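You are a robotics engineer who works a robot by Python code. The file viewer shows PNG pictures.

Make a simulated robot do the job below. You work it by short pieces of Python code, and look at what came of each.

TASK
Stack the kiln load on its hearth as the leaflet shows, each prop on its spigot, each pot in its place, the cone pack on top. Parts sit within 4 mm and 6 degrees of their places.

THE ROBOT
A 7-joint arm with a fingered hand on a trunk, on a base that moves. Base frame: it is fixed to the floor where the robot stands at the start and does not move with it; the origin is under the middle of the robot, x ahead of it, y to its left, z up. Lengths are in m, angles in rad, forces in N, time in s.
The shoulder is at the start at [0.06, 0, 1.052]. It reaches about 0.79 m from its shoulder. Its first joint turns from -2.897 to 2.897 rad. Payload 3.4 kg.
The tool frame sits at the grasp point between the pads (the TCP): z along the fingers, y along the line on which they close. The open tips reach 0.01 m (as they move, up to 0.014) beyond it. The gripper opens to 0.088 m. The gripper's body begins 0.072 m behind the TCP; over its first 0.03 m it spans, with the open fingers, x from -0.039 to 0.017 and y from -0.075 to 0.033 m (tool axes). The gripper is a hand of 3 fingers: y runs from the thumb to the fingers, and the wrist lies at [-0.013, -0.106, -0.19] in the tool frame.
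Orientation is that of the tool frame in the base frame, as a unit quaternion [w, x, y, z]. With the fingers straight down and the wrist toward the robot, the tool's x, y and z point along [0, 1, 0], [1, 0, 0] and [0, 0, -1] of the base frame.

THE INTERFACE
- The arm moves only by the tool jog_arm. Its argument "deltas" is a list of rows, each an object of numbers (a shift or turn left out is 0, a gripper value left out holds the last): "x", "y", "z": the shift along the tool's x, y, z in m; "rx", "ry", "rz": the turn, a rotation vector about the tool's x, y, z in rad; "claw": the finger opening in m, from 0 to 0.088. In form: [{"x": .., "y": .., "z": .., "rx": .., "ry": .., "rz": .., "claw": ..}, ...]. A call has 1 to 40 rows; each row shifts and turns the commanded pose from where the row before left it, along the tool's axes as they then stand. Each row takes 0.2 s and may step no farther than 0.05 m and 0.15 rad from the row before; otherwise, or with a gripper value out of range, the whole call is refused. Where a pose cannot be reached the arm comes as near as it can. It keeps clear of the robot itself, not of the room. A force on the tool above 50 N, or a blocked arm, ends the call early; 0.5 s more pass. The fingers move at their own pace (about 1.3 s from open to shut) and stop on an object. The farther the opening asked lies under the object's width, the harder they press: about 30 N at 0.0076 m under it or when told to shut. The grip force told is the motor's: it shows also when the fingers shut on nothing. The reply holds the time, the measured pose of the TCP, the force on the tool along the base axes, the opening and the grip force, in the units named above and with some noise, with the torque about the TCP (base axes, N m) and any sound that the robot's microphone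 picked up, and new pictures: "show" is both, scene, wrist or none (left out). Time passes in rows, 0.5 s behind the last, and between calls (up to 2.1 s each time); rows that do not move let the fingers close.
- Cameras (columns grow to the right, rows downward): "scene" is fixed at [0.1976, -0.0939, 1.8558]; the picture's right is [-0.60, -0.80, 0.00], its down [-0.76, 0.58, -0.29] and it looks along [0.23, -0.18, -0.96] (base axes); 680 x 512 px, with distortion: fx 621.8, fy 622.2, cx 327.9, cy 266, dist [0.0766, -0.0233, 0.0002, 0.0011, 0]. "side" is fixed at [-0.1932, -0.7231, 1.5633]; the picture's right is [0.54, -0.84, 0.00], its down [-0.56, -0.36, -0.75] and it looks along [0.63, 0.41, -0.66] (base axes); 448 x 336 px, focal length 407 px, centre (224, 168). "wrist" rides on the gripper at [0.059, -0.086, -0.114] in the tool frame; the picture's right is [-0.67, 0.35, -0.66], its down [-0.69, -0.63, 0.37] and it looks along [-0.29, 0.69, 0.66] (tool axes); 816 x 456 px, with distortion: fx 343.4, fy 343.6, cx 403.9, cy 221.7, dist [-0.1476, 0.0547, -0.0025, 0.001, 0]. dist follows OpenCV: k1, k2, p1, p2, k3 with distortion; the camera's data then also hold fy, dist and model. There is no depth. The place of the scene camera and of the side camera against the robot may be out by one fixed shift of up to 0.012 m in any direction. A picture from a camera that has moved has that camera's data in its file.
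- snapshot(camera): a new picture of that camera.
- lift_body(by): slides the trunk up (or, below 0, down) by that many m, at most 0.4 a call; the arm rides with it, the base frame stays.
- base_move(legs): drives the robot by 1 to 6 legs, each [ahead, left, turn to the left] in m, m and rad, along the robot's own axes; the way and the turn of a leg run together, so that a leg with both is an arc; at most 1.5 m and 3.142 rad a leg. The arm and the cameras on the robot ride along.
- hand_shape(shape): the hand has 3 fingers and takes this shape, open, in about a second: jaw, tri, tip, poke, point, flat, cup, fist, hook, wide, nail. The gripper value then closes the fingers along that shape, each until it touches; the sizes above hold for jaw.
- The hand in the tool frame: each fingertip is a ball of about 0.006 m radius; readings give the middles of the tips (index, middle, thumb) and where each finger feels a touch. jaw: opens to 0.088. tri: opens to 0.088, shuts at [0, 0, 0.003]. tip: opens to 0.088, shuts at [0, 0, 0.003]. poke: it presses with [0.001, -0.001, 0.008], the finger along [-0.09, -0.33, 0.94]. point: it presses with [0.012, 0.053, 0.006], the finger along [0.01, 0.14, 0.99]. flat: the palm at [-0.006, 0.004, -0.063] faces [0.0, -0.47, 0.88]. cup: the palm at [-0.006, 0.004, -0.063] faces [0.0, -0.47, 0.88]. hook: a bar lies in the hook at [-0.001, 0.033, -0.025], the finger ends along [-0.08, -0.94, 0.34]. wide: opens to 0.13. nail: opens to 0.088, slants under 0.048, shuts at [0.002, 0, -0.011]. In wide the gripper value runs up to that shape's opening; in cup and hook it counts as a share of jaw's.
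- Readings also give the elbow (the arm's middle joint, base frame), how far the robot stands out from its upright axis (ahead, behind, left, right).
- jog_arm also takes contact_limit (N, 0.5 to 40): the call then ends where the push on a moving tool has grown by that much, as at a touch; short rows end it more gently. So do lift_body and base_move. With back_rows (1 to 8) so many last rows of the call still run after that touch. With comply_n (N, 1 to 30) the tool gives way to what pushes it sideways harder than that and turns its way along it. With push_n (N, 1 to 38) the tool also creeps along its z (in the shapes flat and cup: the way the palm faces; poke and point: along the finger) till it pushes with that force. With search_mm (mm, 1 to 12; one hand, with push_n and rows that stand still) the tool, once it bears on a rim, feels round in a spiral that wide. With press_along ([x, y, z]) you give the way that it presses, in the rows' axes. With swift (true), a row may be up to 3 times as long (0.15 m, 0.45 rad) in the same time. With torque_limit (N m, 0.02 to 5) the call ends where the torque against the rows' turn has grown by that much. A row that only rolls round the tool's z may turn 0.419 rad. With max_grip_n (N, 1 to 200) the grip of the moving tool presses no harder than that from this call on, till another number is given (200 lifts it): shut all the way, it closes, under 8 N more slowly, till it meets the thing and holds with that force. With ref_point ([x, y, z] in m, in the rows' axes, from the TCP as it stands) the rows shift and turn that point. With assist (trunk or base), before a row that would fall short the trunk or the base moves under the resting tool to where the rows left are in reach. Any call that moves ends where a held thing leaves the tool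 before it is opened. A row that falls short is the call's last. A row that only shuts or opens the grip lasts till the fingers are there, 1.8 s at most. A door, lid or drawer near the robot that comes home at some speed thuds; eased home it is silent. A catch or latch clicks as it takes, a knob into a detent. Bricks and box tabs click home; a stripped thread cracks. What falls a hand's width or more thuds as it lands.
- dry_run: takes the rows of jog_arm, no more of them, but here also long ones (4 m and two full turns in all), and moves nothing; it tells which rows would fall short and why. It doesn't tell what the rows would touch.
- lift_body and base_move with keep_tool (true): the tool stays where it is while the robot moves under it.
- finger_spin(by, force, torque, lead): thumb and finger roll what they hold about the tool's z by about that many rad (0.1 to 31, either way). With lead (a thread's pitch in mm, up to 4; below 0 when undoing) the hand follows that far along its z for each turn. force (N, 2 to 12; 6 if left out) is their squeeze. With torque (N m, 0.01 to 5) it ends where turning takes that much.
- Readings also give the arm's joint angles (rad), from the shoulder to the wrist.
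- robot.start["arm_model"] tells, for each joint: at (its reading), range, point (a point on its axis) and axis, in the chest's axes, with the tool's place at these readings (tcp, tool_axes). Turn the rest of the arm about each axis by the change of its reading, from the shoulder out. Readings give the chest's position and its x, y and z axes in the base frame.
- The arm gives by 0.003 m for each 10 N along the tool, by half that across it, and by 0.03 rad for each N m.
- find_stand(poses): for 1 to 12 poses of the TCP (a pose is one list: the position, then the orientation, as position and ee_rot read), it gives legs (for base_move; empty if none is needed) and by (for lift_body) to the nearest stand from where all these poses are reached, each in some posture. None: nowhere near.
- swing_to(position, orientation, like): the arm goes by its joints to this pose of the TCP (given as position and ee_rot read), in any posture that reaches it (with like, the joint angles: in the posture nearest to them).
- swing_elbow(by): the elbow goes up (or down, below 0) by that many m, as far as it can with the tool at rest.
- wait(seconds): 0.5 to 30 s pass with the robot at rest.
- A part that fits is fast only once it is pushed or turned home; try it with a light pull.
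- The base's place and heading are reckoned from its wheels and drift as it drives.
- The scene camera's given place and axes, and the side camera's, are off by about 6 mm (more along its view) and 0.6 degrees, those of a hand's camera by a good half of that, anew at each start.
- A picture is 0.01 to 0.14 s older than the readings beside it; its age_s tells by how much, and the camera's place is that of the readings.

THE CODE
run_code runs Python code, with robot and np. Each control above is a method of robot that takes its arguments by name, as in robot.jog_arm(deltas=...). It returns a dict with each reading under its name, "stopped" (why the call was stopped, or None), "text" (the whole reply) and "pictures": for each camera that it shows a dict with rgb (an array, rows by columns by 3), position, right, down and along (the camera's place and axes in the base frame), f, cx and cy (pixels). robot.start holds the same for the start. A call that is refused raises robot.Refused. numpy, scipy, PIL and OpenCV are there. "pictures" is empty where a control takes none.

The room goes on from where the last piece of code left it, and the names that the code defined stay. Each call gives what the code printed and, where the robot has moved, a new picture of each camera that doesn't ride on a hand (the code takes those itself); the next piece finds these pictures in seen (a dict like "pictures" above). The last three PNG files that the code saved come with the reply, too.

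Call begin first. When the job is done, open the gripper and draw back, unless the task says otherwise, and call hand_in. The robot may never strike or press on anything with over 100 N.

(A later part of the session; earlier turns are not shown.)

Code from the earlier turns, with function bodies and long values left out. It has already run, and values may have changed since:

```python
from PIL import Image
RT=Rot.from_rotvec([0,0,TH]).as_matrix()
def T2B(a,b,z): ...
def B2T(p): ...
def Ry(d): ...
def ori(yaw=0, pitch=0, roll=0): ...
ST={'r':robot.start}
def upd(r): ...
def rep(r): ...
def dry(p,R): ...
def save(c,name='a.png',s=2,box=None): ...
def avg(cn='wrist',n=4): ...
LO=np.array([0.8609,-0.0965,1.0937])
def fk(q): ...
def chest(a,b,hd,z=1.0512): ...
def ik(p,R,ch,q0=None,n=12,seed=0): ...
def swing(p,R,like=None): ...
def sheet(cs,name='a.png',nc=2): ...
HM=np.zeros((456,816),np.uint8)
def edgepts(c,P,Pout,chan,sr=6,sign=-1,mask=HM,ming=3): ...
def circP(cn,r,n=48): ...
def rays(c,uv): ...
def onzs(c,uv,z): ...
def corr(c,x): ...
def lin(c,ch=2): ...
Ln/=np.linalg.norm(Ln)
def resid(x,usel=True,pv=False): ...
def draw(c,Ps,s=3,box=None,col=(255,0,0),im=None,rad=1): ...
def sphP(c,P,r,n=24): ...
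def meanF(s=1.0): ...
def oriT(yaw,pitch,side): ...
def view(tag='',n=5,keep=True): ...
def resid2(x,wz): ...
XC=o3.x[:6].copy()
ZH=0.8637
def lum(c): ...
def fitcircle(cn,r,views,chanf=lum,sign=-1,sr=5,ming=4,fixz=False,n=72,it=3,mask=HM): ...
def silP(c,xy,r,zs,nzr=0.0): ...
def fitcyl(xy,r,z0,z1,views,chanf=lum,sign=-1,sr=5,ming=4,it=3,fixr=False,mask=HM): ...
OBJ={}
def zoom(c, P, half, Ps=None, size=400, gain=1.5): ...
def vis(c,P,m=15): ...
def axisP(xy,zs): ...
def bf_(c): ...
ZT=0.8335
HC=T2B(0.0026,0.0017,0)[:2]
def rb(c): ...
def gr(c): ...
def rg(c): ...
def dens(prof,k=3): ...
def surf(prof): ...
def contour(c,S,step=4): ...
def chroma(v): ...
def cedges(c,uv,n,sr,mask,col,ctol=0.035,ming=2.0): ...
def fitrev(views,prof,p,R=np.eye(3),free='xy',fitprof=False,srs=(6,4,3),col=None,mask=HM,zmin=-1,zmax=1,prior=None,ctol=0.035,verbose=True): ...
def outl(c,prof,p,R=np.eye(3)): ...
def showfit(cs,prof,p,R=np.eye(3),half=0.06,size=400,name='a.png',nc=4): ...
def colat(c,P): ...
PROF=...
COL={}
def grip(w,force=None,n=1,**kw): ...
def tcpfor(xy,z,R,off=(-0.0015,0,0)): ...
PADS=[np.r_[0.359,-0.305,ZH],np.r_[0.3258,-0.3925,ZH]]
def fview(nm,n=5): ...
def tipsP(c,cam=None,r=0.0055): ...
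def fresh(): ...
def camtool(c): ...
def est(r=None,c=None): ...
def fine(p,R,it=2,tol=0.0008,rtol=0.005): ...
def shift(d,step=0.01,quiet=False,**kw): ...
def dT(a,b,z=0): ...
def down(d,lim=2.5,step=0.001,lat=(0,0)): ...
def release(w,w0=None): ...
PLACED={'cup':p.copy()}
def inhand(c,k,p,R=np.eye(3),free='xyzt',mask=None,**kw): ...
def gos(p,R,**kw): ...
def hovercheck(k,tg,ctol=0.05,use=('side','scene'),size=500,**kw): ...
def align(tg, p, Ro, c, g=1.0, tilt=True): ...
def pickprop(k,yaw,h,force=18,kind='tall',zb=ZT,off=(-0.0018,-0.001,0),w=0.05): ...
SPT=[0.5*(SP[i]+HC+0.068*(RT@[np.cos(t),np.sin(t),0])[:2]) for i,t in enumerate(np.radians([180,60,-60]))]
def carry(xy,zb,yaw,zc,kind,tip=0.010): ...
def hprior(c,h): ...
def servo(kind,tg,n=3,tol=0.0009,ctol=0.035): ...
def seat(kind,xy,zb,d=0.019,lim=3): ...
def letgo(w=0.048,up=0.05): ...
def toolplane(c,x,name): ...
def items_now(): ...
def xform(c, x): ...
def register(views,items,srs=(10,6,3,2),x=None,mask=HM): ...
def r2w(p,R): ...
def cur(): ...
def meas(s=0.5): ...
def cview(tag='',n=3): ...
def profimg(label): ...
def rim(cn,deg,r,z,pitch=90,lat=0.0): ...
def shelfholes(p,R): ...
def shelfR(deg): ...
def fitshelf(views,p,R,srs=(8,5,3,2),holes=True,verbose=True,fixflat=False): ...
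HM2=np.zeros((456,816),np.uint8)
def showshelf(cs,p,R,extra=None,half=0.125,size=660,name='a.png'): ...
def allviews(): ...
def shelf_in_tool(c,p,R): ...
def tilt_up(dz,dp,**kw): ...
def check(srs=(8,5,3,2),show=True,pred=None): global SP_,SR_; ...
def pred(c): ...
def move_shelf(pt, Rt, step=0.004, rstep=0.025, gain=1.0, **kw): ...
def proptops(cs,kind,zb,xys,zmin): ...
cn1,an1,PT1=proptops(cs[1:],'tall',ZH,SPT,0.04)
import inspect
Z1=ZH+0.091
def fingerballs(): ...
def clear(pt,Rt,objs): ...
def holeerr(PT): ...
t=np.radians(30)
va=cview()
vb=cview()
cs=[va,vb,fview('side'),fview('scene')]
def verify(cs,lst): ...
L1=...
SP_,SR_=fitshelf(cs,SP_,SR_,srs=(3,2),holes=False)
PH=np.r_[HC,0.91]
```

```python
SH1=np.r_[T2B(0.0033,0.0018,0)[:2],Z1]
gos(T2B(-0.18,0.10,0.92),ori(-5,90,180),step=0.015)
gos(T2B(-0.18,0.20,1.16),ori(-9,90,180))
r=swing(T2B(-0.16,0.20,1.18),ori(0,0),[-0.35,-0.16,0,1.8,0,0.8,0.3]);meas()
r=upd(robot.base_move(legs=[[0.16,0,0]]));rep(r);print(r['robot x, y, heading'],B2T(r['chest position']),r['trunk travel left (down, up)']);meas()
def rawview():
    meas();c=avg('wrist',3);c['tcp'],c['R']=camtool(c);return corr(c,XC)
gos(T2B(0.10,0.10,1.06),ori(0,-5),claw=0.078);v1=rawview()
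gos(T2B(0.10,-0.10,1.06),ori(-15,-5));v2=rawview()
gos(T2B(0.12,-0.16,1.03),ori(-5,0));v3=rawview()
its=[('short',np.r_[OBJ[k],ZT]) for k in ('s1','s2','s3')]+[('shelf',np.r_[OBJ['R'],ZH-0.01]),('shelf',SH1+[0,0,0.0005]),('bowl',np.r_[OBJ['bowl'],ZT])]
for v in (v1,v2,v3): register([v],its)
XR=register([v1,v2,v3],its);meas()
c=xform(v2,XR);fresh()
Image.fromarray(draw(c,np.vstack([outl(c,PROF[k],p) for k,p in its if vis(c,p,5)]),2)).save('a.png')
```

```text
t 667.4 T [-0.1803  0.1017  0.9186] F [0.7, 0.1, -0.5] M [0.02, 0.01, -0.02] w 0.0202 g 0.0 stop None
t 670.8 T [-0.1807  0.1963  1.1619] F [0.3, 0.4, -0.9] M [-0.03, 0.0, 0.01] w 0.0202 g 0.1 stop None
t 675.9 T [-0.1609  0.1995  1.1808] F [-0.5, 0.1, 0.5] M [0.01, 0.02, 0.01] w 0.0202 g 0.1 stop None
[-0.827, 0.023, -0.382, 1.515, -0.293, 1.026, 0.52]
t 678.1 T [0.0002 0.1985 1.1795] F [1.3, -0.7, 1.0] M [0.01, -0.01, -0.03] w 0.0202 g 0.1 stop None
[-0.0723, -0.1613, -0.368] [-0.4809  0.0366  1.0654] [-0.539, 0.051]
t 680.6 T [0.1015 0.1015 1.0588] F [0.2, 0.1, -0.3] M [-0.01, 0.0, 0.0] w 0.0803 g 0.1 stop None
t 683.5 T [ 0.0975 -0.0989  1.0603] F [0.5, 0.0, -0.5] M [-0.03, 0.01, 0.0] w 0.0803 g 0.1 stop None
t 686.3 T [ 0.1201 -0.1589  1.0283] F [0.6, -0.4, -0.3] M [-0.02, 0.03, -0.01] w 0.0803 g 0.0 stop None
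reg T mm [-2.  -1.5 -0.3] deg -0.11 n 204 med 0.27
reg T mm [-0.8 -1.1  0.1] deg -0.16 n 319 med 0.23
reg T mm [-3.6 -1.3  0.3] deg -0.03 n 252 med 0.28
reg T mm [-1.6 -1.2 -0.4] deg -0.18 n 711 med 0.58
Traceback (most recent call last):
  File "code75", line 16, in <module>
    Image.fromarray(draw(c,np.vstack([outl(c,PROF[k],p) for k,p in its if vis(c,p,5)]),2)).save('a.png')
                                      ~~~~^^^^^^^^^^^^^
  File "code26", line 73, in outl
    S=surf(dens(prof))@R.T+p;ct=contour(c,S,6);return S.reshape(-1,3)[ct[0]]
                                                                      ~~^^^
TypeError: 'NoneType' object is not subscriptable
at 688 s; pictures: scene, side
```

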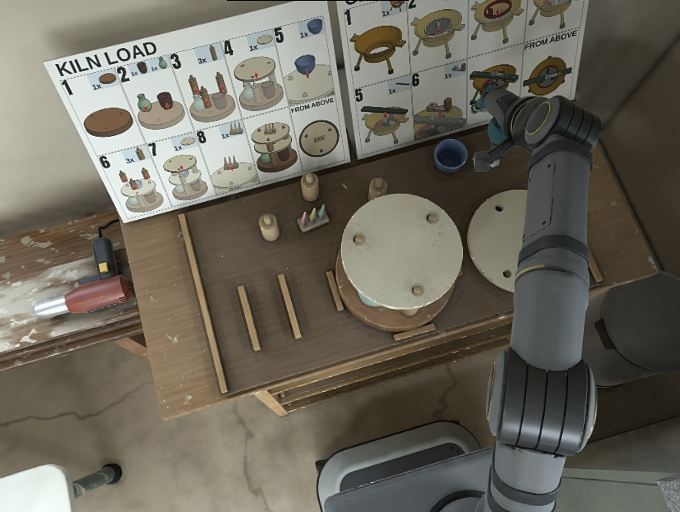

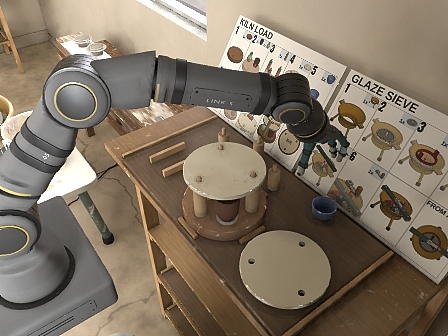

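```python
def handballs(w=0.05):
    h=w/2+0.006
    B=[((0.005,h,0.003),.0065),((-0.009,h,0.003),.0065),((0,-h,0.003),.0065),((0,-h-.006,-0.012),.008),((0,-max(h,.03)-.004,-0.04),.012),((0,-.025,-0.065),.017),
       ((0.006,h+.007,-.008),.008),((-.01,h+.008,-.008),.008),((.008,max(h+.008,.028),-.028),.009),((-.012,max(h+.012,.034),-.027),.009),((0,.022,-.066),.018),((-.004,-.005,-.085),.022),
       ((-.01,-.035,-.097),.027),((-.013,-.055,-.112),.034),((-.013,-.075,-.145),.042),((-.013,-.106,-.19),.055),((.062,-.094,-.122),.023),((.045,-.10,-.14),.015)]
    return np.array([b for b,_ in B]),np.array([r for _,r in B])
def cyld(P,xy,r,z0,z1):
    dr=np.linalg.norm(P[:,:2]-xy[:2],axis=1)-r;dz=np.maximum(z0-P[:,2],P[:,2]-z1)
    return np.where((dr>0)&(dz>0),np.hypot(np.maximum(dr,0),np.maximum(dz,0)),np.maximum(dr,dz))
def obstacles(skip=(),level=1,shorts=()):
    O={'shelf1':(SH1,0.093,ZT,Z1+0.01),'hearth':(HC,0.1,ZT,ZH)}
    for i in range(3): O['sp%d'%i]=(SPT[i],0.006,Z1,Z1+0.021)
    for i in shorts: O['sh%d'%i]=(SPT[i],0.015,Z1,Z1+0.064);O['shs%d'%i]=(SPT[i],0.006,Z1,Z1+0.085)
    if level==2: O['shelf2']=(SH1,0.093,Z1,Z1+0.074)
    for k in ('s1','s2','s3'):
        if k not in skip: O[k]=(OBJ[k],0.015,ZT,ZT+0.054);O[k+'t']=(OBJ[k],0.006,ZT,ZT+0.075)
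    if 'cone' not in skip:
        for j,db in enumerate((-0.016,0,0.016)): O['cone%d'%j]=(T2B(0.139,0.108+db,0),0.013,ZT,ZT+0.058)
    if 'bowlS' in skip: pass
    return O
def clearance(p,R,O,w=0.05,arm=True):
    b,r=handballs(w);P=p+b@R.T
    if arm:
        ch=(r2w(ST['r']['chest position'],np.eye(3))[0],np.array(ST['r']['chest axes']).T)
        o=ik(p,R,ch,q0=np.array(ST['r']['joint angles']),n=1)
        if not o: return 'no ik'
        pts=fk(o[0][1])[2]@ch[1].T+ch[0];F=pts[3]+np.linspace(0,1,12)[:,None]*(pts[5]-pts[3]);P=np.vstack([P,F]);r=np.r_[r,np.full(12,0.048)]
    res=[]
    for k,(xy,rr,z0,z1) in O.items():
        d=cyld(P,np.array(xy),rr,z0,z1)-r;res.append((round(float(d.min()*1000),1),k,int(d.argmin())))
    d=np.abs((P-LO)@Ln)-0.011-r;res.append((round(float(d.min()*1000),1),'leaflet',int(d.argmin())))
    return sorted(res)[:3]+([round(o[0][0],2)] if arm else [])
for yaw in (-45,-15,0,15):
    R=ori(yaw,0);print('bowl',yaw,clearance(np.r_[OBJ['bowl'],0.861],R,obstacles(),0.076))
for yaw in (-100,-80,-60,-40,60,90):
    R=ori(yaw,0);print('s3',yaw,clearance(np.r_[OBJ['s3'],0.88],R,obstacles(('s3',)),0.048))
for k,sk,sh in (('s2',('s3','s2'),(2,)),('s1',('s3','s2','s1'),(2,1))):
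  for yaw in (-60,-30,0,30):
    R=ori(yaw,0);print(k,yaw,clearance(np.r_[OBJ[k],0.88],R,obstacles(sk,1,sh),0.048))
for yaw in (-90,-45,-20,0):
    R=ori(yaw,0);print('cone',yaw,clearance(T2B(0.139,0.108,0.845),R,obstacles(('s1','s2','s3','cone'),2,(0,1,2)),0.04))
```

```text
bowl -45 [(5.3, 'leaflet', 6), (34.5, 'shelf1', 14), (39.0, 'sp2', 15), np.float64(1.02)]
bowl -15 [(-3.8, 'leaflet', 6), (10.3, 'shelf1', 16), (35.2, 'sp2', 16), np.float64(1.09)]
bowl 0 [(-4.9, 'leaflet', 7), (12.0, 'shelf1', 16), (28.1, 'sp2', 16), np.float64(1.0)]
bowl 15 [(-5.6, 'leaflet', 7), (25.7, 'shelf1', 16), (41.5, 'sp2', 16), np.float64(0.83)]
s3 -100 no ik
s3 -80 [(8.8, 'shelf1', 13), (34.8, 'hearth', 2), (48.8, 'cone0', 3), np.float64(0.89)]
s3 -60 [(-3.2, 'shelf1', 13), (25.4, 'hearth', 2), (33.0, 'sp1', 14), np.float64(1.07)]
s3 -40 [(-6.7, 'shelf1', 13), (18.1, 'hearth', 2), (28.4, 'sp1', 14), np.float64(1.15)]
s3 60 [(3.7, 'sp2', 16), (14.3, 'shelf1', 16), (30.9, 'hearth', 2), np.float64(0.84)]
s3 90 no ik
s2 -60 [(10.9, 'cone2', 3), (15.9, 'leaflet', 0), (16.3, 'cone1', 3), np.float64(0.56)]
s2 -30 [(-1.4, 'cone1', 3), (-0.2, 'cone2', 3), (6.3, 'leaflet', 6), np.float64(1.07)]
s2 0 [(-6.5, 'cone0', 3), (-3.2, 'cone1', 3), (3.7, 'leaflet', 7), np.float64(1.18)]
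s2 30 [(1.9, 'cone0', 3), (3.8, 'leaflet', 7), (13.8, 'cone1', 3), np.float64(1.05)]
s1 -60 [(2.8, 'cone2', 7), (17.9, 'cone1', 9), (31.7, 'cone0', 9), np.float64(0.83)]
s1 -30 [(20.5, 'cone2', 7), (33.9, 'cone1', 9), (47.2, 'cone0', 9), np.float64(1.18)]
s1 0 [(38.8, 'cone2', 1), (48.7, 'leaflet', 7), (53.3, 'cone1', 1), np.float64(1.11)]
s1 30 [(8.0, 'shs1', 15), (14.1, 'sh1', 15), (33.0, 'cone2', 3), np.float64(1.16)]
cone -90 no ik
cone -45 [(31.8, 'shelf2', 15), (34.7, 'shelf1', 13), (38.1, 'leaflet', 6), np.float64(1.05)]
cone -20 [(-13.5, 'shelf2', 15), (3.8, 'sh1', 15), (6.3, 'shelf1', 14), np.float64(1.08)]
cone 0 [(-47.1, 'shelf2', 15), (-29.5, 'sh1', 15), (-26.3, 'shs1', 15), np.float64(1.03)]
at 688 s; pictures: none, as the robot has not moved
```

```python
src=inspect.getsource if False else None
def clearance(p,R,O,w=0.05,arm=True):
    b,r=handballs(w);P=p+b@R.T
    if arm:
        ch=(r2w(ST['r']['chest position'],np.eye(3))[0],np.array(ST['r']['chest axes']).T)
        o=ik(p,R,ch,q0=np.array(ST['r']['joint angles']),n=1)
        if not o: return 'no ik'
        pts=fk(o[0][1])[2]@ch[1].T+ch[0];F=pts[3]+np.linspace(0,1,12)[:,None]*(pts[5]-pts[3]);P=np.vstack([P,F]);r=np.r_[r,np.full(12,0.048)]
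    res=[]
    for k,(xy,rr,z0,z1) in O.items():
        d=cyld(P,np.array(xy),rr,z0,z1)-r;res.append((round(float(d.min()*1000),1),k,int(d.argmin())))
    d=0.010-(P-LO)@Ln-r;res.append((round(float(d.min()*1000),1),'leaflet',int(d.argmin())))
    return sorted(res)[:3]+([round(float(o[0][0]),2)] if arm else [])
def outl(c,prof,p,R=np.eye(3)):
    S=surf(dens(prof))@R.T+p;ct=contour(c,S,6)
    return S.reshape(-1,3)[ct[0]] if ct is not None else S[-1]
R=ori(-45,0);print(clearance(np.r_[OBJ['bowl'],0.861],R,obstacles(),0.076))
gos(tcpfor(OBJ['bowl'],1.0,R),R,claw=0.076)
gos(tcpfor(OBJ['bowl'],0.91,R),R,step=0.015,contact_limit=4)
c=cview()
pb,_,_=fitrev([c],PROF['bowl'],np.r_[OBJ['bowl'],ZT],free='xy',col=COL['bowl'],ctol=0.06,mask=None,srs=(6,4,2));print(RT.T@(pb-np.r_[OBJ['bowl'],ZT])*1000)
bxy=0.5*(pb[:2]+OBJ['bowl'])
r=gos(tcpfor(bxy,0.8615,R),R,step=0.008,contact_limit=3)
fine(tcpfor(bxy,0.8615,R),R,it=1)
c=cview();fresh();save(c,'b.png',2);showfit([c],PROF['bowl'],np.r_[bxy,ZT],size=600)
```

```text
[(26.3, 'leaflet', 6), (34.5, 'shelf1', 14), (39.0, 'sp2', 15), 1.02]
t 690.5 T [ 0.1753 -0.1528  1.0017] F [1.0, -0.4, 0.8] M [0.01, 0.02, 0.0] w 0.0768 g 0.1 stop None
t 695.2 T [ 0.1768 -0.1523  0.9096] F [0.0, -0.6, 0.3] M [-0.02, -0.03, -0.02] w 0.0768 g 0.1 stop None
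fit T [ 0.1743 -0.1562  0.8335] axis [0. 0. 1.] n [128] med px 0.13
[0.7718 0.292  0.    ]
t 698.6 T [ 0.1755 -0.1557  0.8631] F [-0.8, -0.3, 0.0] M [-0.01, 0.0, -0.01] w 0.0768 g 0.1 stop None
fine 1 err mm [ 0.3 -1.1  0.4] mrad [-1.2  1.  -0.6] F [ 0.02 -0.17  0.07]
at 701 s; pictures: scene, side, b.png, a.png
```

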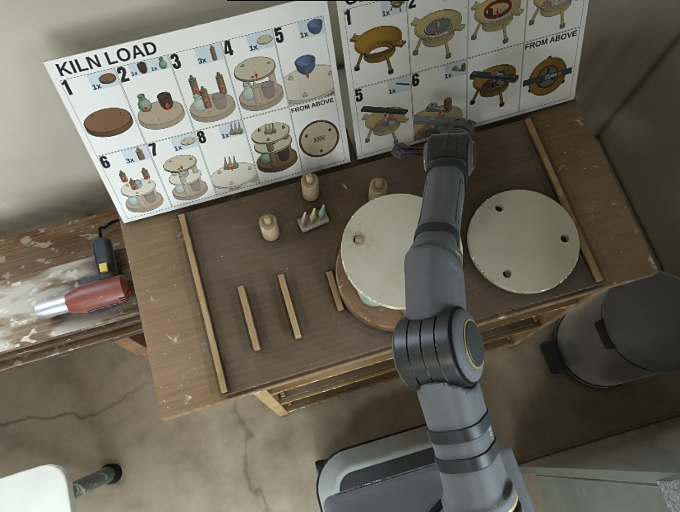

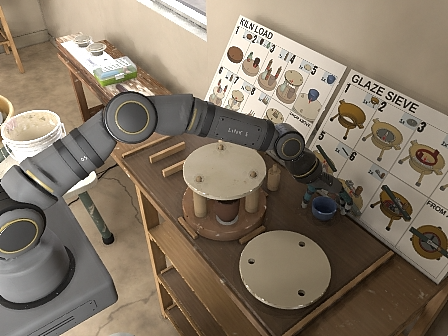

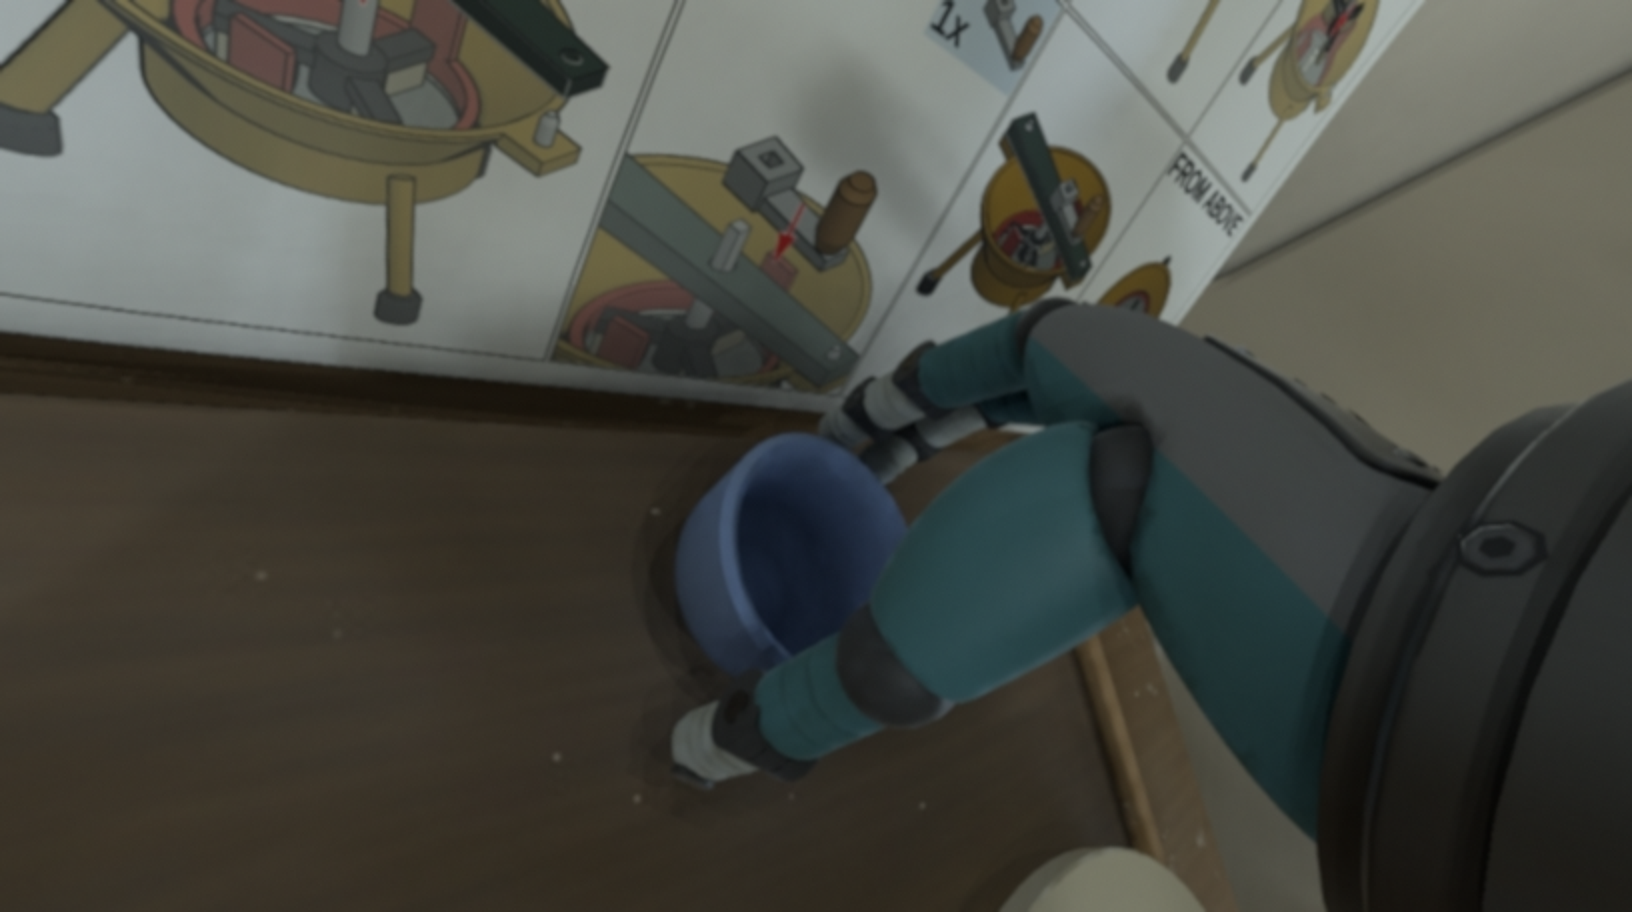

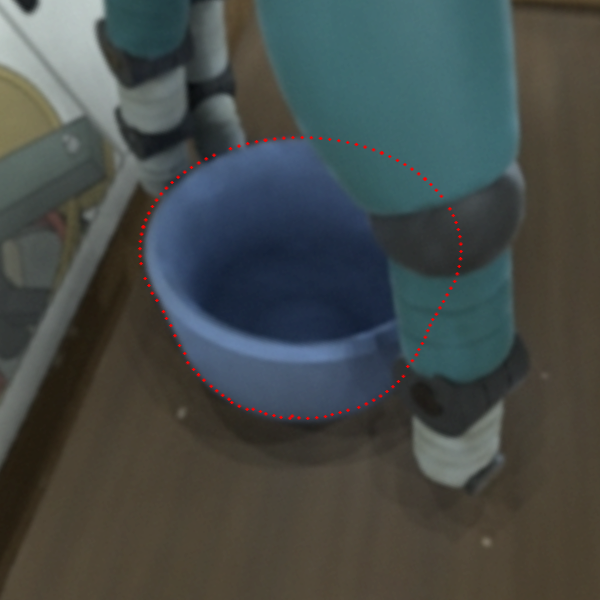

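```python
grip(0.0,9);grip(0.0,9)
p0,R0=meas();ST['h']=p0[2]-ZT
shift([0,0,0.025],step=0.005);meas(1.5);print(ST['F'],ST['r']['fingertips'],ST['r'].get('touch'),ST['h'])
c=cview();p,Ro=inhand(c,'bowl',np.r_[bxy,ZT]+(c['tcp']-p0),ctol=0.06,prior=hprior(c,ST['h']))
ZS1=Z1+0.0105
BT=0.5*(SH1[:2]+HC)
tg=carry(BT,ZS1,-10,1.04,'bowl',tip=0.001)
e,p,Ro,cs=servo('bowl',tg,ctol=0.06)
```

```text
t 703.1 T [ 0.1764 -0.1521  0.8616] F [0.2, -0.9, -0.4] M [0.01, -0.01, -0.04] w 0.0471 g 8.9 stop None
tips [[0.0055, 0.0282, 0.0038], [-0.0096, 0.0282, 0.0026], [0.0, -0.0309, 0.0017]] [('touch', [[0.0041, 0.0245, 0.0038], [-0.0077, 0.0255, 0.0027], [0.0017, -0.0269, 0.0019]])]
t 703.5 T [ 0.1764 -0.1521  0.8616] F [-0.5, -0.5, -0.5] M [0.03, 0.01, -0.03] w 0.0467 g 9.4 stop None
tips [[0.0055, 0.0282, 0.0038], [-0.0089, 0.0287, 0.0023], [0.0003, -0.0322, 0.0027]] [('touch', [[0.0052, 0.0237, 0.0023], [-0.0072, 0.0252, 0.0027], [0.0018, -0.0279, 0.0018]])]
t 705.7 T [ 0.178  -0.1524  0.8866] F [0.1, 0.1, -0.9] M [0.01, -0.02, 0.0] w 0.0467 g 8.7 stop None
[ 0.1  -0.02 -0.45] [[0.0055, 0.0282, 0.0038], [-0.0085, 0.0278, 0.0029], [0.002, -0.0314, 0.0034]] [[0.0059, 0.0237, 0.0029], [-0.009, 0.0247, 0.0034], [0.0022, -0.0277, 0.0024]] 0.027427343745006882
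fit T [ 0.1755 -0.155   0.8587] axis [-0.059  0.001  0.998] n [108] med px 0.26
in tool: base [ 0.0001 -0.0005  0.0277] axis [-0.0387 -0.0445 -0.9983]
t 710.3 T [ 0.1781 -0.1541  1.04  ] F [-0.1, 0.0, 0.0] M [0.01, 0.02, 0.01] w 0.0467 g 9.2 stop None
t 713.8 T [0.0051 0.0005 1.0423] F [-0.3, -0.4, -0.3] M [-0.01, 0.01, 0.02] w 0.0452 g 8.8 stop None
fine 1 err mm [ 0.9 -0.2 -0.2] mrad [ 1.  -0.2 -2.8] F [ 0.01  0.02 -0.31]
t 718.5 T [0.005  0.0053 1.0119] F [0.5, -0.1, -0.5] M [-0.02, -0.02, 0.0] w 0.0452 g 9.3 stop None
t 720.3 T [0.0052 0.0016 0.998 ] F [0.1, -0.2, -0.8] M [0.03, 0.01, 0.0] w 0.0452 g 9.2 stop None
fit T [0.0017 0.0021 0.9723] axis [-0.007 -0.045  0.999] n [110] med px 0.27
in tool: base [ 0.0003 -0.0023  0.0259] axis [-0.047  -0.0011 -0.9989]
err mm [-1.2  0.4  2.1] tilt 2.6
fit T [0.0028 0.0028 0.9696] axis [-0.002 -0.005  1.   ] n [108] med px 0.24
in tool: base [ 0.0003 -0.002   0.026 ] axis [-0.0473 -0.0053 -0.9989]
err mm [-0.1  1.  -0.6] tilt 0.3
fit T [ 0.0042 -0.0011  0.9695] axis [-0.021  0.01   1.   ] n [106] med px 0.29
in tool: base [-0.0002 -0.0006  0.0272] axis [-0.0394 -0.0265 -0.9989]
err mm [ 1.2 -2.8 -0.7] tilt 1.3
fit T [0.0024 0.0018 0.9696] axis [0.021 0.03  0.999] n [109] med px 0.26
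in tool: base [-0.0012 -0.0015  0.0271] axis [-0.0011 -0.0074 -1.    ]
err mm [-0.5  0.  -0.6] tilt 2.1
at 728 s; pictures: scene, side, a.png
```

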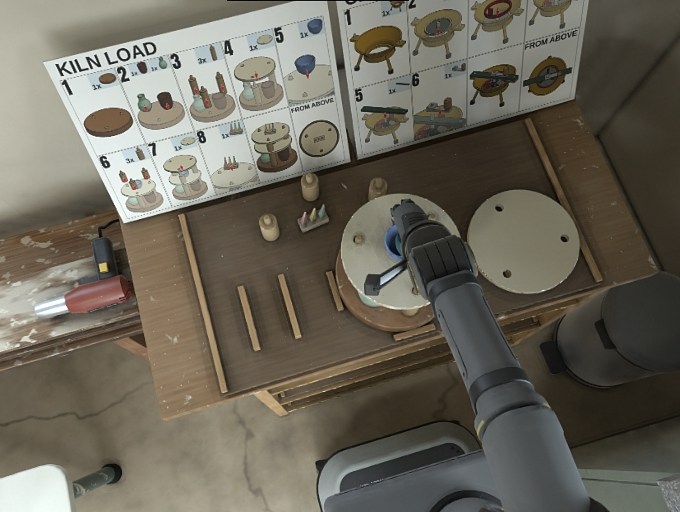

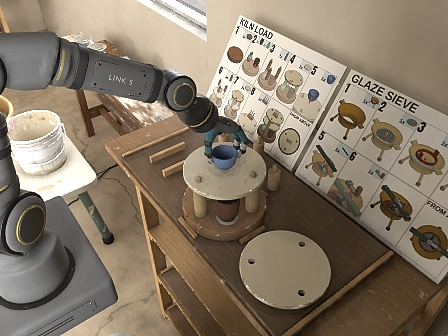

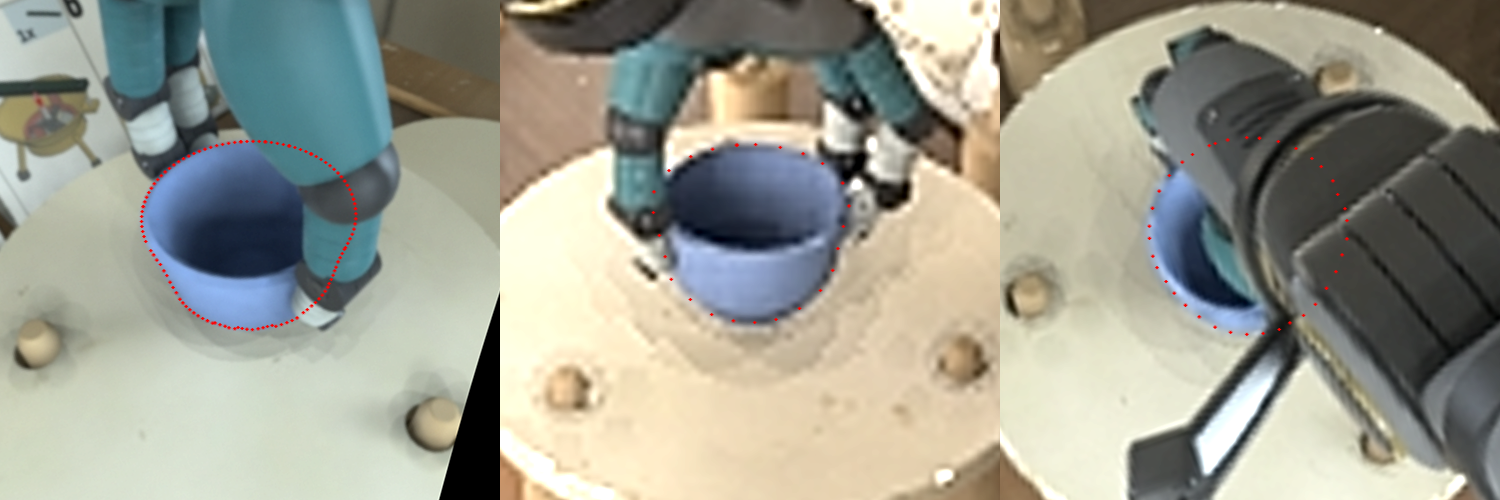

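```python
down(0.008,2.0)
shift([0,0,-0.0004]);meas(1);print(ST['F'])
release(0.072);meas()
shift([0,0,0.04],step=0.008,contact_limit=2.5);meas()
gos(T2B(0.03,-0.02,1.09),ori(-10,0));ca=cview()
gos(T2B(0.13,0.15,1.09),ori(-30,0));cb=cview()
gos(T2B(0.10,-0.14,1.10),ori(-30,0));cc=cview()
cs=[ca,fview('side'),fview('scene')]
for vs in (cs[:1],cs[1:],cs):
    p,Ro,_=fitrev(vs,PROF['bowl'],np.r_[BT,ZS1],free='xy',col=COL['bowl'],ctol=0.07,srs=(4,3,2),mask=HM);print('err mm',RT.T@(p-np.r_[BT,ZS1])*1000)
PLACED['bowl']=p
SP_,SR_=fitshelf(cs[1:],SP_,SR_,srs=(3,2),holes=False)
fresh();showfit(cs,PROF['bowl'],p,Ro,size=600,half=0.1);save(cb,'b.png',2)
```

```text
t 730.5 T [0.007  0.0038 0.9922] F [-0.6, 0.6, 2.0] M [0.03, -0.01, 0.0] w 0.0451 g 9.4 stop stopped in row 9: the force on the tool changed by as much as was asked; the commanded pose now lies on the row's line, as far along as the tool got
after [0.0056 0.003  0.9922] F [-0.3   0.09  1.55]
t 731.3 T [0.0071 0.0039 0.9922] F [0.7, -0.3, 1.5] M [-0.04, -0.03, 0.01] w 0.0451 g 8.7 stop None
[-0.21  0.31  1.67]
t 734.3 T [0.0065 0.0029 0.9919] F [0.0, -1.2, 0.4] M [-0.02, -0.01, -0.01] w 0.0721 g 0.0 stop None
[[0.0062, 0.0416, 0.0044], [-0.0097, 0.0416, 0.0041], [-0.0001, -0.043, 0.0024]] None
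t 736.9 T [0.0074 0.0043 1.0317] F [-0.1, -0.3, -0.1] M [0.01, 0.03, -0.02] w 0.0724 g 0.0 stop None
t 738.7 T [ 0.0295 -0.0181  1.091 ] F [0.2, 0.0, 0.4] M [0.01, 0.0, 0.01] w 0.0724 g 0.0 stop None
t 742.3 T [0.1335 0.1506 1.0888] F [-0.6, -0.5, -0.4] M [0.01, 0.01, 0.02] w 0.0724 g 0.1 stop None
t 745.8 T [ 0.101  -0.1363  1.1017] F [0.3, 0.8, 0.2] M [0.01, 0.0, -0.02] w 0.0724 g 0.0 stop None
fit T [0.0039 0.0022 0.9652] axis [0. 0. 1.] n [145] med px 0.24
err mm [0.909  0.4118 0.    ]
fit T [0.0042 0.0019 0.9652] axis [0. 0. 1.] n [37, 57] med px 0.32
err mm [1.2053 0.1773 0.    ]
fit T [0.0039 0.0022 0.9652] axis [0. 0. 1.] n [145, 37, 56] med px 0.27
err mm [0.9104 0.411  0.    ]
shelf T [0.0039 0.0023 0.9553] normal [-0.001  0.     1.   ] hole deg -2.0 n [57, 226] med 0.2
at 747 s; pictures: scene, side, a.png, b.png
```

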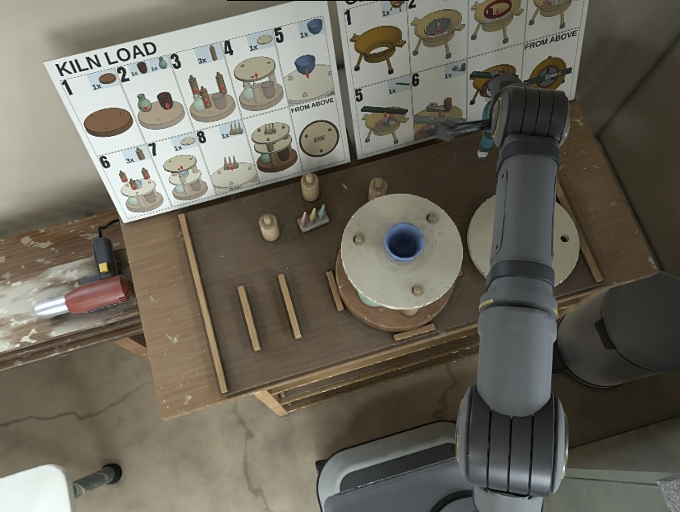

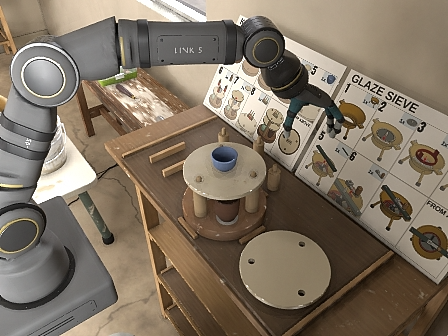

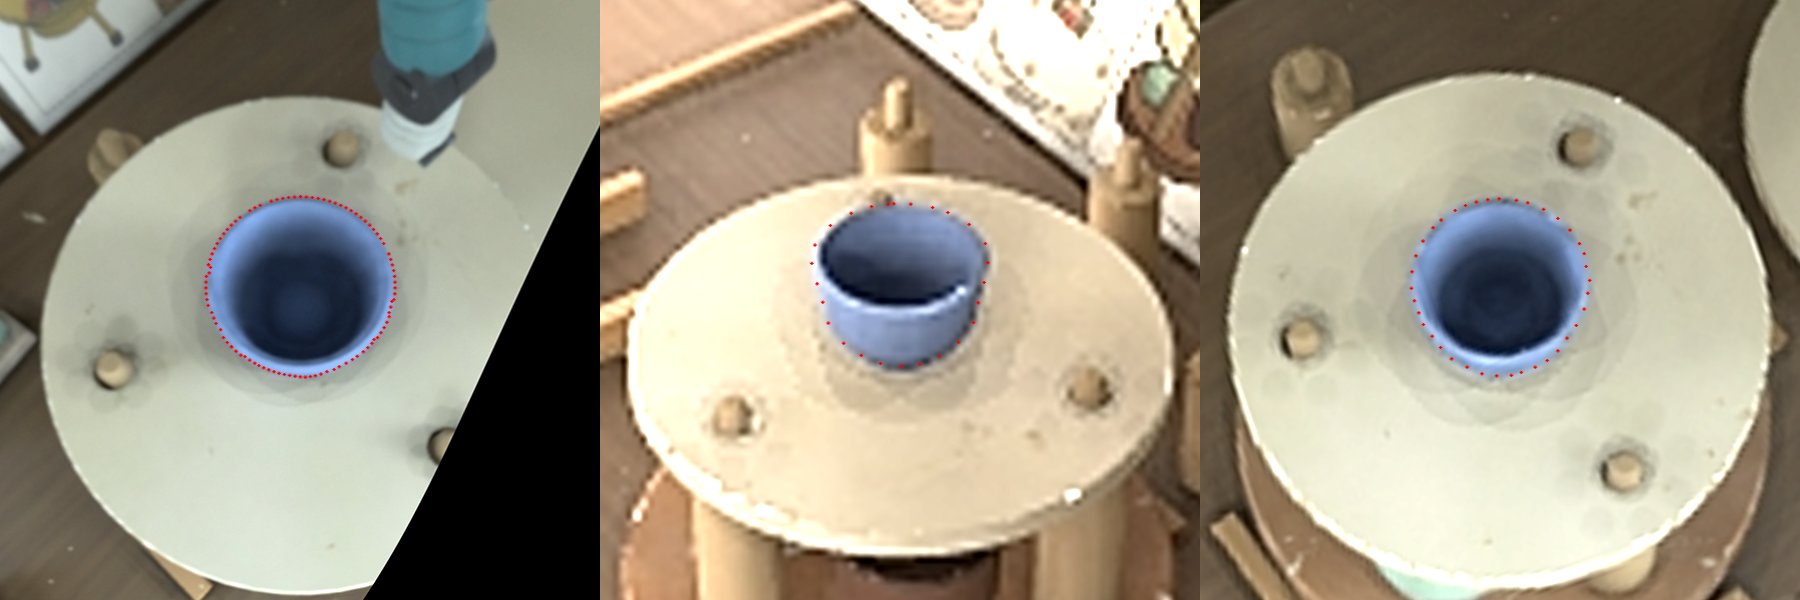

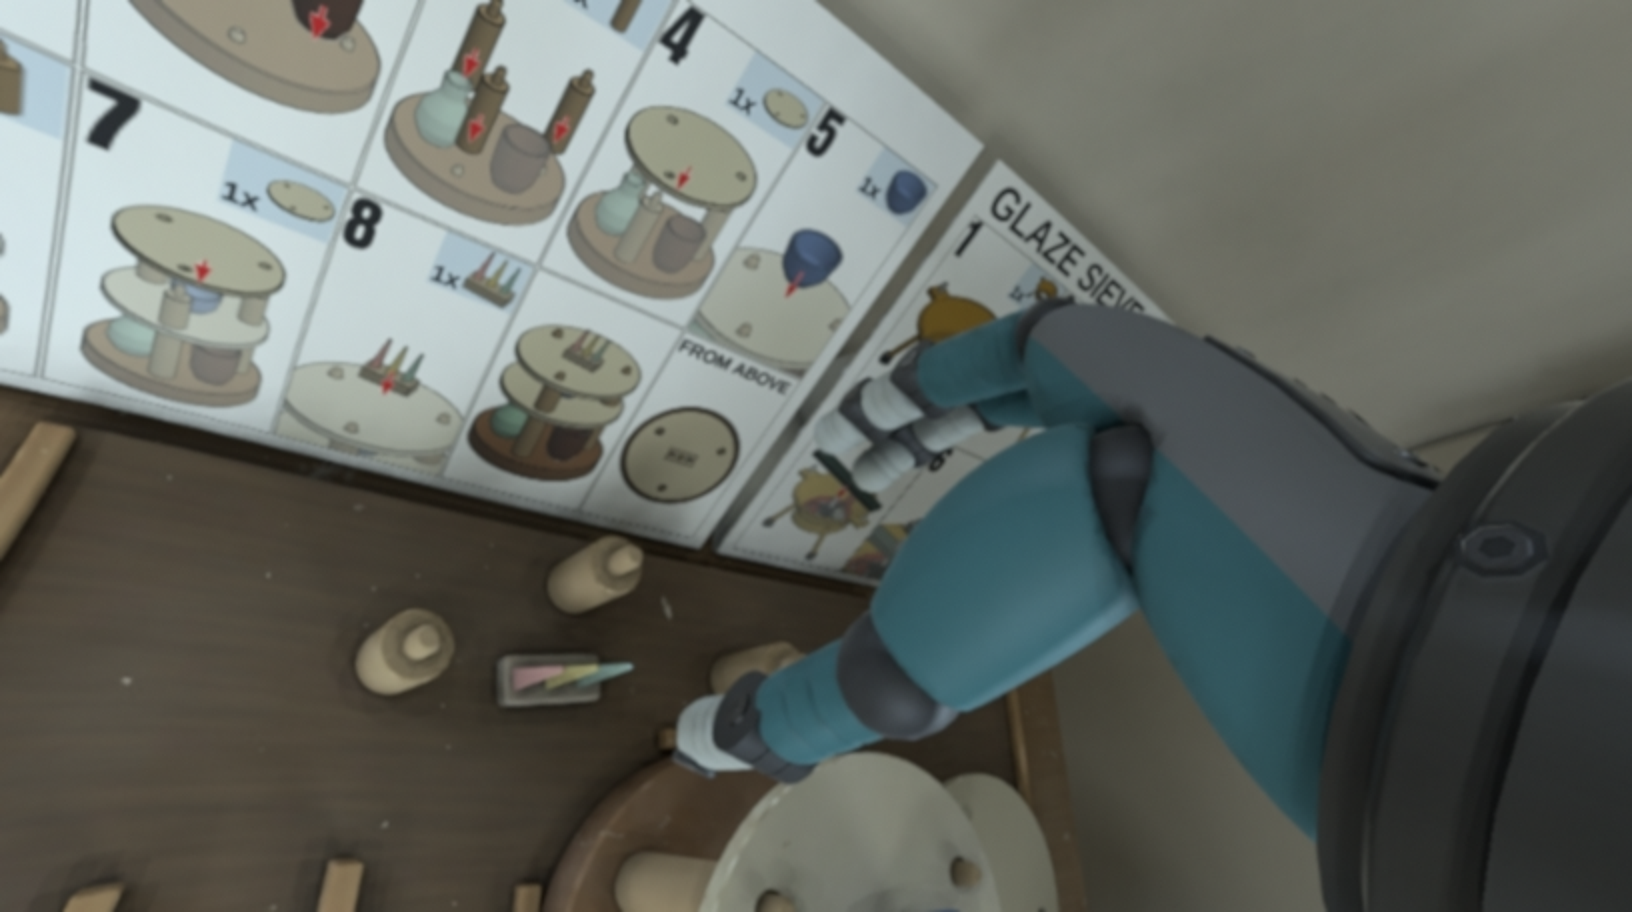

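```python
PROF['spig']=np.array([(0,0.006),(0.006,0.006),(0.0105,0.0035)])
cs2=[ca,cs[1],cs[2]]
PS1=[]
for xy in PT1:
    p,_,_=fitrev(cs2,PROF['spig'],np.r_[xy,ZS1],free='xy',col=None,srs=(2,1.5),zmin=0.003,verbose=False);PS1.append(p[:2]);print(B2T(p),[len(o[1]) for o in ST['obs']])
fresh();sheet([zoom(c,np.r_[xy,ZS1+0.005],0.015,outl(c,PROF['spig'],np.r_[xy,ZS1]),300,1.1) for c in cs2 for xy in PS1],'a.png',3)
def oriL(yaw,lean): return ori(yaw,0)@Ry(lean)
for yaw in (-80,-70):
  for lean in (-10,0,10):
    print(yaw,lean,clearance(np.r_[OBJ['s3'],0.8805],oriL(yaw,lean),obstacles(('s3',)),0.048))
```

```text
[-0.0637  0.0021  0.9652] [4, 6, 7]
[0.036  0.0599 0.9652] [15, 5, 7]
[ 0.0374 -0.0584  0.9652] [11, 4, 6]
-80 -10 [(25.7, 'shelf1', 13), (34.5, 'hearth', 2), (48.5, 'cone0', 3), 0.43]
-80 0 [(9.2, 'shelf1', 13), (35.0, 'hearth', 2), (48.8, 'cone0', 3), 0.9]
-80 10 [(-6.4, 'shelf1', 13), (27.9, 'sp1', 14), (35.5, 'hearth', 2), 0.99]
-70 -10 [(17.5, 'shelf1', 13), (29.7, 'hearth', 2), (49.8, 'cone0', 3), 0.77]
-70 0 [(2.3, 'shelf1', 13), (30.2, 'hearth', 2), (40.6, 'sp1', 14), 1.0]
-70 10 [(-10.7, 'shelf1', 12), (21.6, 'sp1', 14), (30.6, 'hearth', 2), 1.04]
at 747 s; pictures: a.png
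```

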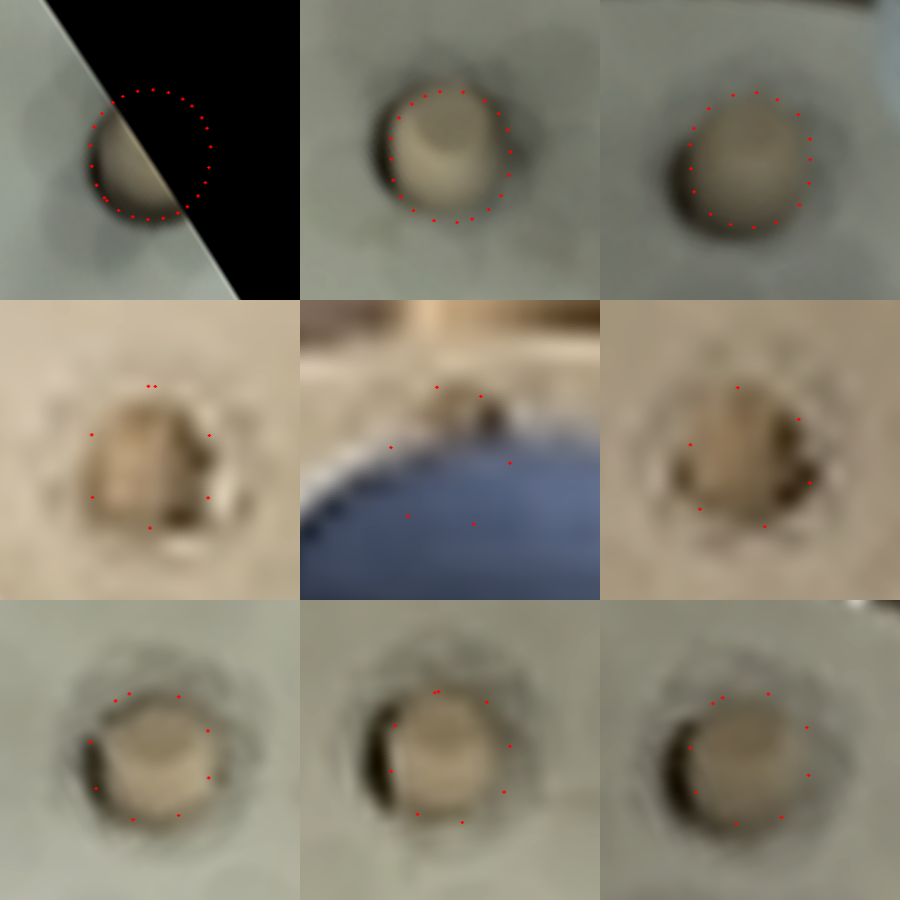

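```python
PT1=0.6*PT1+0.4*np.array(PS1)
def pickshort(k,R,O,h=0.0465,force=18,w=0.048,zapp=1.10):
    kind='short';off=(-0.0018,-0.001,0)
    worst=min((clearance(tcpfor(OBJ[k],z,R,off),R,O,w,arm=False)[0] for z in np.arange(ZT+h,1.1,0.01)));print('path',worst,clearance(tcpfor(OBJ[k],ZT+h,R,off),R,O,w))
    if worst[0]<5: raise RuntimeError('tight')
    gos(tcpfor(OBJ[k],zapp,R,off),R,claw=w,rstep=0.08)
    fine(tcpfor(OBJ[k],zapp,R,off),R,it=1,tol=0.0015)
    r=gos(tcpfor(OBJ[k],0.935,R,off),R,step=0.015,contact_limit=3)
    if r['stopped']: raise RuntimeError('touch')
    c=cview();p,_,_=fitrev([c],PROF[kind],np.r_[OBJ[k],ZT],free='xy',col=COL['prop'],ctol=0.04,mask=None,srs=(6,4,2));print('seen',(RT.T@(p-np.r_[OBJ[k],ZT])*1000).round(1))
    xy=0.5*(p[:2]+OBJ[k])
    r=gos(tcpfor(xy,ZT+h,R,off),R,step=0.008,contact_limit=3)
    if r['stopped']: raise RuntimeError('touch')
    fine(tcpfor(xy,ZT+h,R,off),R,it=1)
    grip(0.0,force);grip(0.0,force)
    p0,R0=meas();ST['h']=(R0.T@(np.r_[xy,ZT]-p0))[2]
    shift([0,0,0.025],step=0.005);meas(1.5);print(ST['F'],ST['r']['fingertips'],ST['r'].get('touch'),'h',ST['h'])
    c=cview()
    p,Ro=inhand(c,kind,np.r_[xy,ZT]+(c['tcp']-p0),ctol=0.035,prior=hprior(c,ST['h']))
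    fresh();showfit([c,fview('side')],PROF[kind],p,Ro,size=600,half=0.06)
def addbowl(O): O['bowl']=(PLACED['bowl'],0.0295,ZS1,ZS1+0.036);return O
pickshort('s3',oriL(-70,-10),addbowl(obstacles(('s3',))))
```

```text
path (18.6, 'shelf1', 13) [(18.6, 'shelf1', 13), (31.2, 'hearth', 2), (50.1, 'cone0', 3), 0.74]
Traceback (most recent call last):
  File "code81", line 23, in <module>
    pickshort('s3',oriL(-70,-10),addbowl(obstacles(('s3',))))
    ~~~~~~~~~^^^^^^^^^^^^^^^^^^^^^^^^^^^^^^^^^^^^^^^^^^^^^^^^
  File "code81", line 7, in pickshort
    gos(tcpfor(OBJ[k],zapp,R,off),R,claw=w,rstep=0.08)
    ~~~^^^^^^^^^^^^^^^^^^^^^^^^^^^^^^^^^^^^^^^^^^^^^^^
  File "code39", line 5, in gos
    if not t.startswith('every'): raise RuntimeError(t)
                                  ^^^^^^^^^^^^^^^^^^^^^
RuntimeError: would fall short: row 5 (row 5: the arm is stretched; short by 0.025 m and 0.122 rad; no clear posture reaches the last pose from here; it does with the base 0.1 m ahead and 0.0 to the left; it does with the tool turned by [0.0, -0.524, 0.0] rad about the base axes; with assist the robot looks for a place from which the rows are in reach)
fingertips at the last pose, as now bent (base frame): [[0.505, -0.466, 1.091], [0.489, -0.466, 1.094], [0.5, -0.381, 1.094]]
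at 747 s; pictures: scene, side
```

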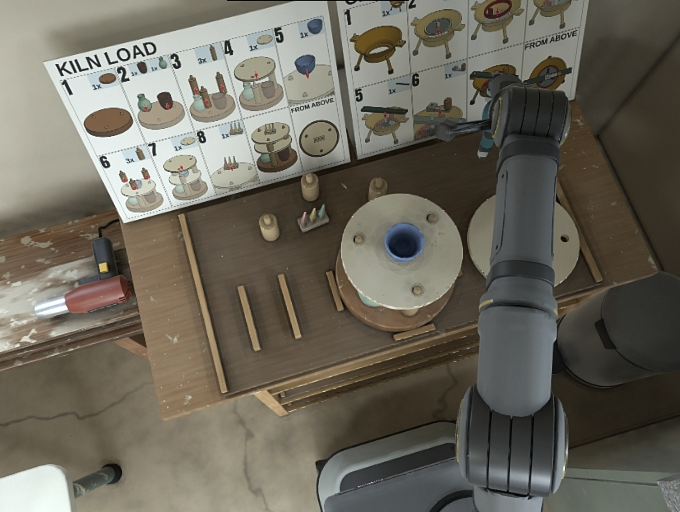

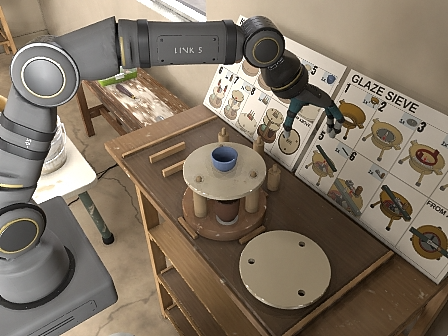

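```python
r=upd(robot.lift_body(by=0.045));rep(r);print(r['trunk travel left (down, up)']);meas()
R=oriL(-68,-8)
for z in (1.01,1.03,1.05): print(z,dry(tcpfor(OBJ['s3'],z,R),R)[:120])
pickshort('s3',R,addbowl(obstacles(('s3',))),zapp=1.01)
```

```text
t 748.1 T [ 0.1017 -0.136   1.1448] F [-0.4, -0.7, -0.3] M [0.02, -0.01, 0.01] w 0.0724 g 0.1 stop None
[-0.574, 0.016]
1.01 every row is in reach
fingertips at the last pose, as now bent (base frame): [[0.507, -0.463, 1.005], [0.491, -0.463, 1.
1.03 every row is in reach
fingertips at the last pose, as now bent (base frame): [[0.507, -0.463, 1.025], [0.491, -0.463, 1.
1.05 every row is in reach
fingertips at the last pose, as now bent (base frame): [[0.507, -0.463, 1.045], [0.491, -0.463, 1.
path (13.9, 'shelf1', 13) [(13.9, 'shelf1', 13), (30.4, 'hearth', 2), (50.6, 'cone0', 3), 0.84]
t 750.9 T [ 0.1482 -0.0123  1.0084] F [-0.4, -0.7, -0.2] M [-0.01, 0.0, -0.02] w 0.0481 g 0.1 stop None
fine 1 err mm [-1.   0.8  0.5] mrad [ 3.9  1.6 -5.9] F [0.01 0.06 0.35]
t 756.7 T [ 0.1502 -0.0107  0.9359] F [0.5, -0.4, 0.2] M [-0.01, 0.01, -0.03] w 0.0481 g 0.0 stop None
fit T [ 0.1453 -0.0129  0.8335] axis [0. 0. 1.] n [122] med px 0.25
seen [-0.9  0.4  0. ]
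t 760.5 T [ 0.1491 -0.0116  0.8807] F [0.1, 0.7, 0.0] M [0.0, 0.0, 0.0] w 0.0481 g 0.0 stop None
fine 1 err mm [-0.9 -0.6  1.1] mrad [-2.5  3.7  1.7] F [-0.15  0.12  0.08]
t 764.6 T [ 0.1506 -0.0109  0.8786] F [0.9, 0.7, 0.7] M [-0.03, -0.02, 0.03] w 0.0222 g 18.3 stop None
tips [[0.0051, 0.0156, 0.0029], [-0.0087, 0.0162, 0.0043], [0.0004, -0.0192, 0.0018]] [('touch', [[0.0033, 0.0133, 0.0034], [-0.0077, 0.0131, 0.004], [0.0012, -0.0148, 0.0017]])]
t 764.9 T [ 0.1507 -0.0109  0.8786] F [0.5, 0.2, -0.2] M [-0.01, -0.02, 0.0] w 0.0198 g 18.7 stop None
tips [[0.0041, 0.016, 0.0031], [-0.0095, 0.0151, 0.0039], [0.0013, -0.0198, 0.0034]] [('touch', [[0.0025, 0.0129, 0.0025], [-0.0092, 0.0116, 0.0032], [0.0008, -0.0155, 0.0018]])]
t 767.2 T [ 0.1516 -0.0118  0.9037] F [0.5, -0.7, -0.7] M [0.02, 0.0, -0.02] w 0.0189 g 18.0 stop None
[ 0.15 -0.1  -0.47] [[0.0041, 0.016, 0.0031], [-0.0095, 0.0151, 0.0039], [-0.0004, -0.0189, 0.0027]] [[0.0024, 0.0134, 0.0033], [-0.0084, 0.0123, 0.0029], [0.0009, -0.0161, 0.0026]] h 0.0450882995147136
fit T [ 0.1452 -0.0109  0.8598] axis [0.019 0.003 1.   ] n [110] med px 0.11
in tool: base [ 0.0026 -0.0019  0.045 ] axis [-0.1153  0.0019 -0.9933]
at 769 s; pictures: scene, side, a.png
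```

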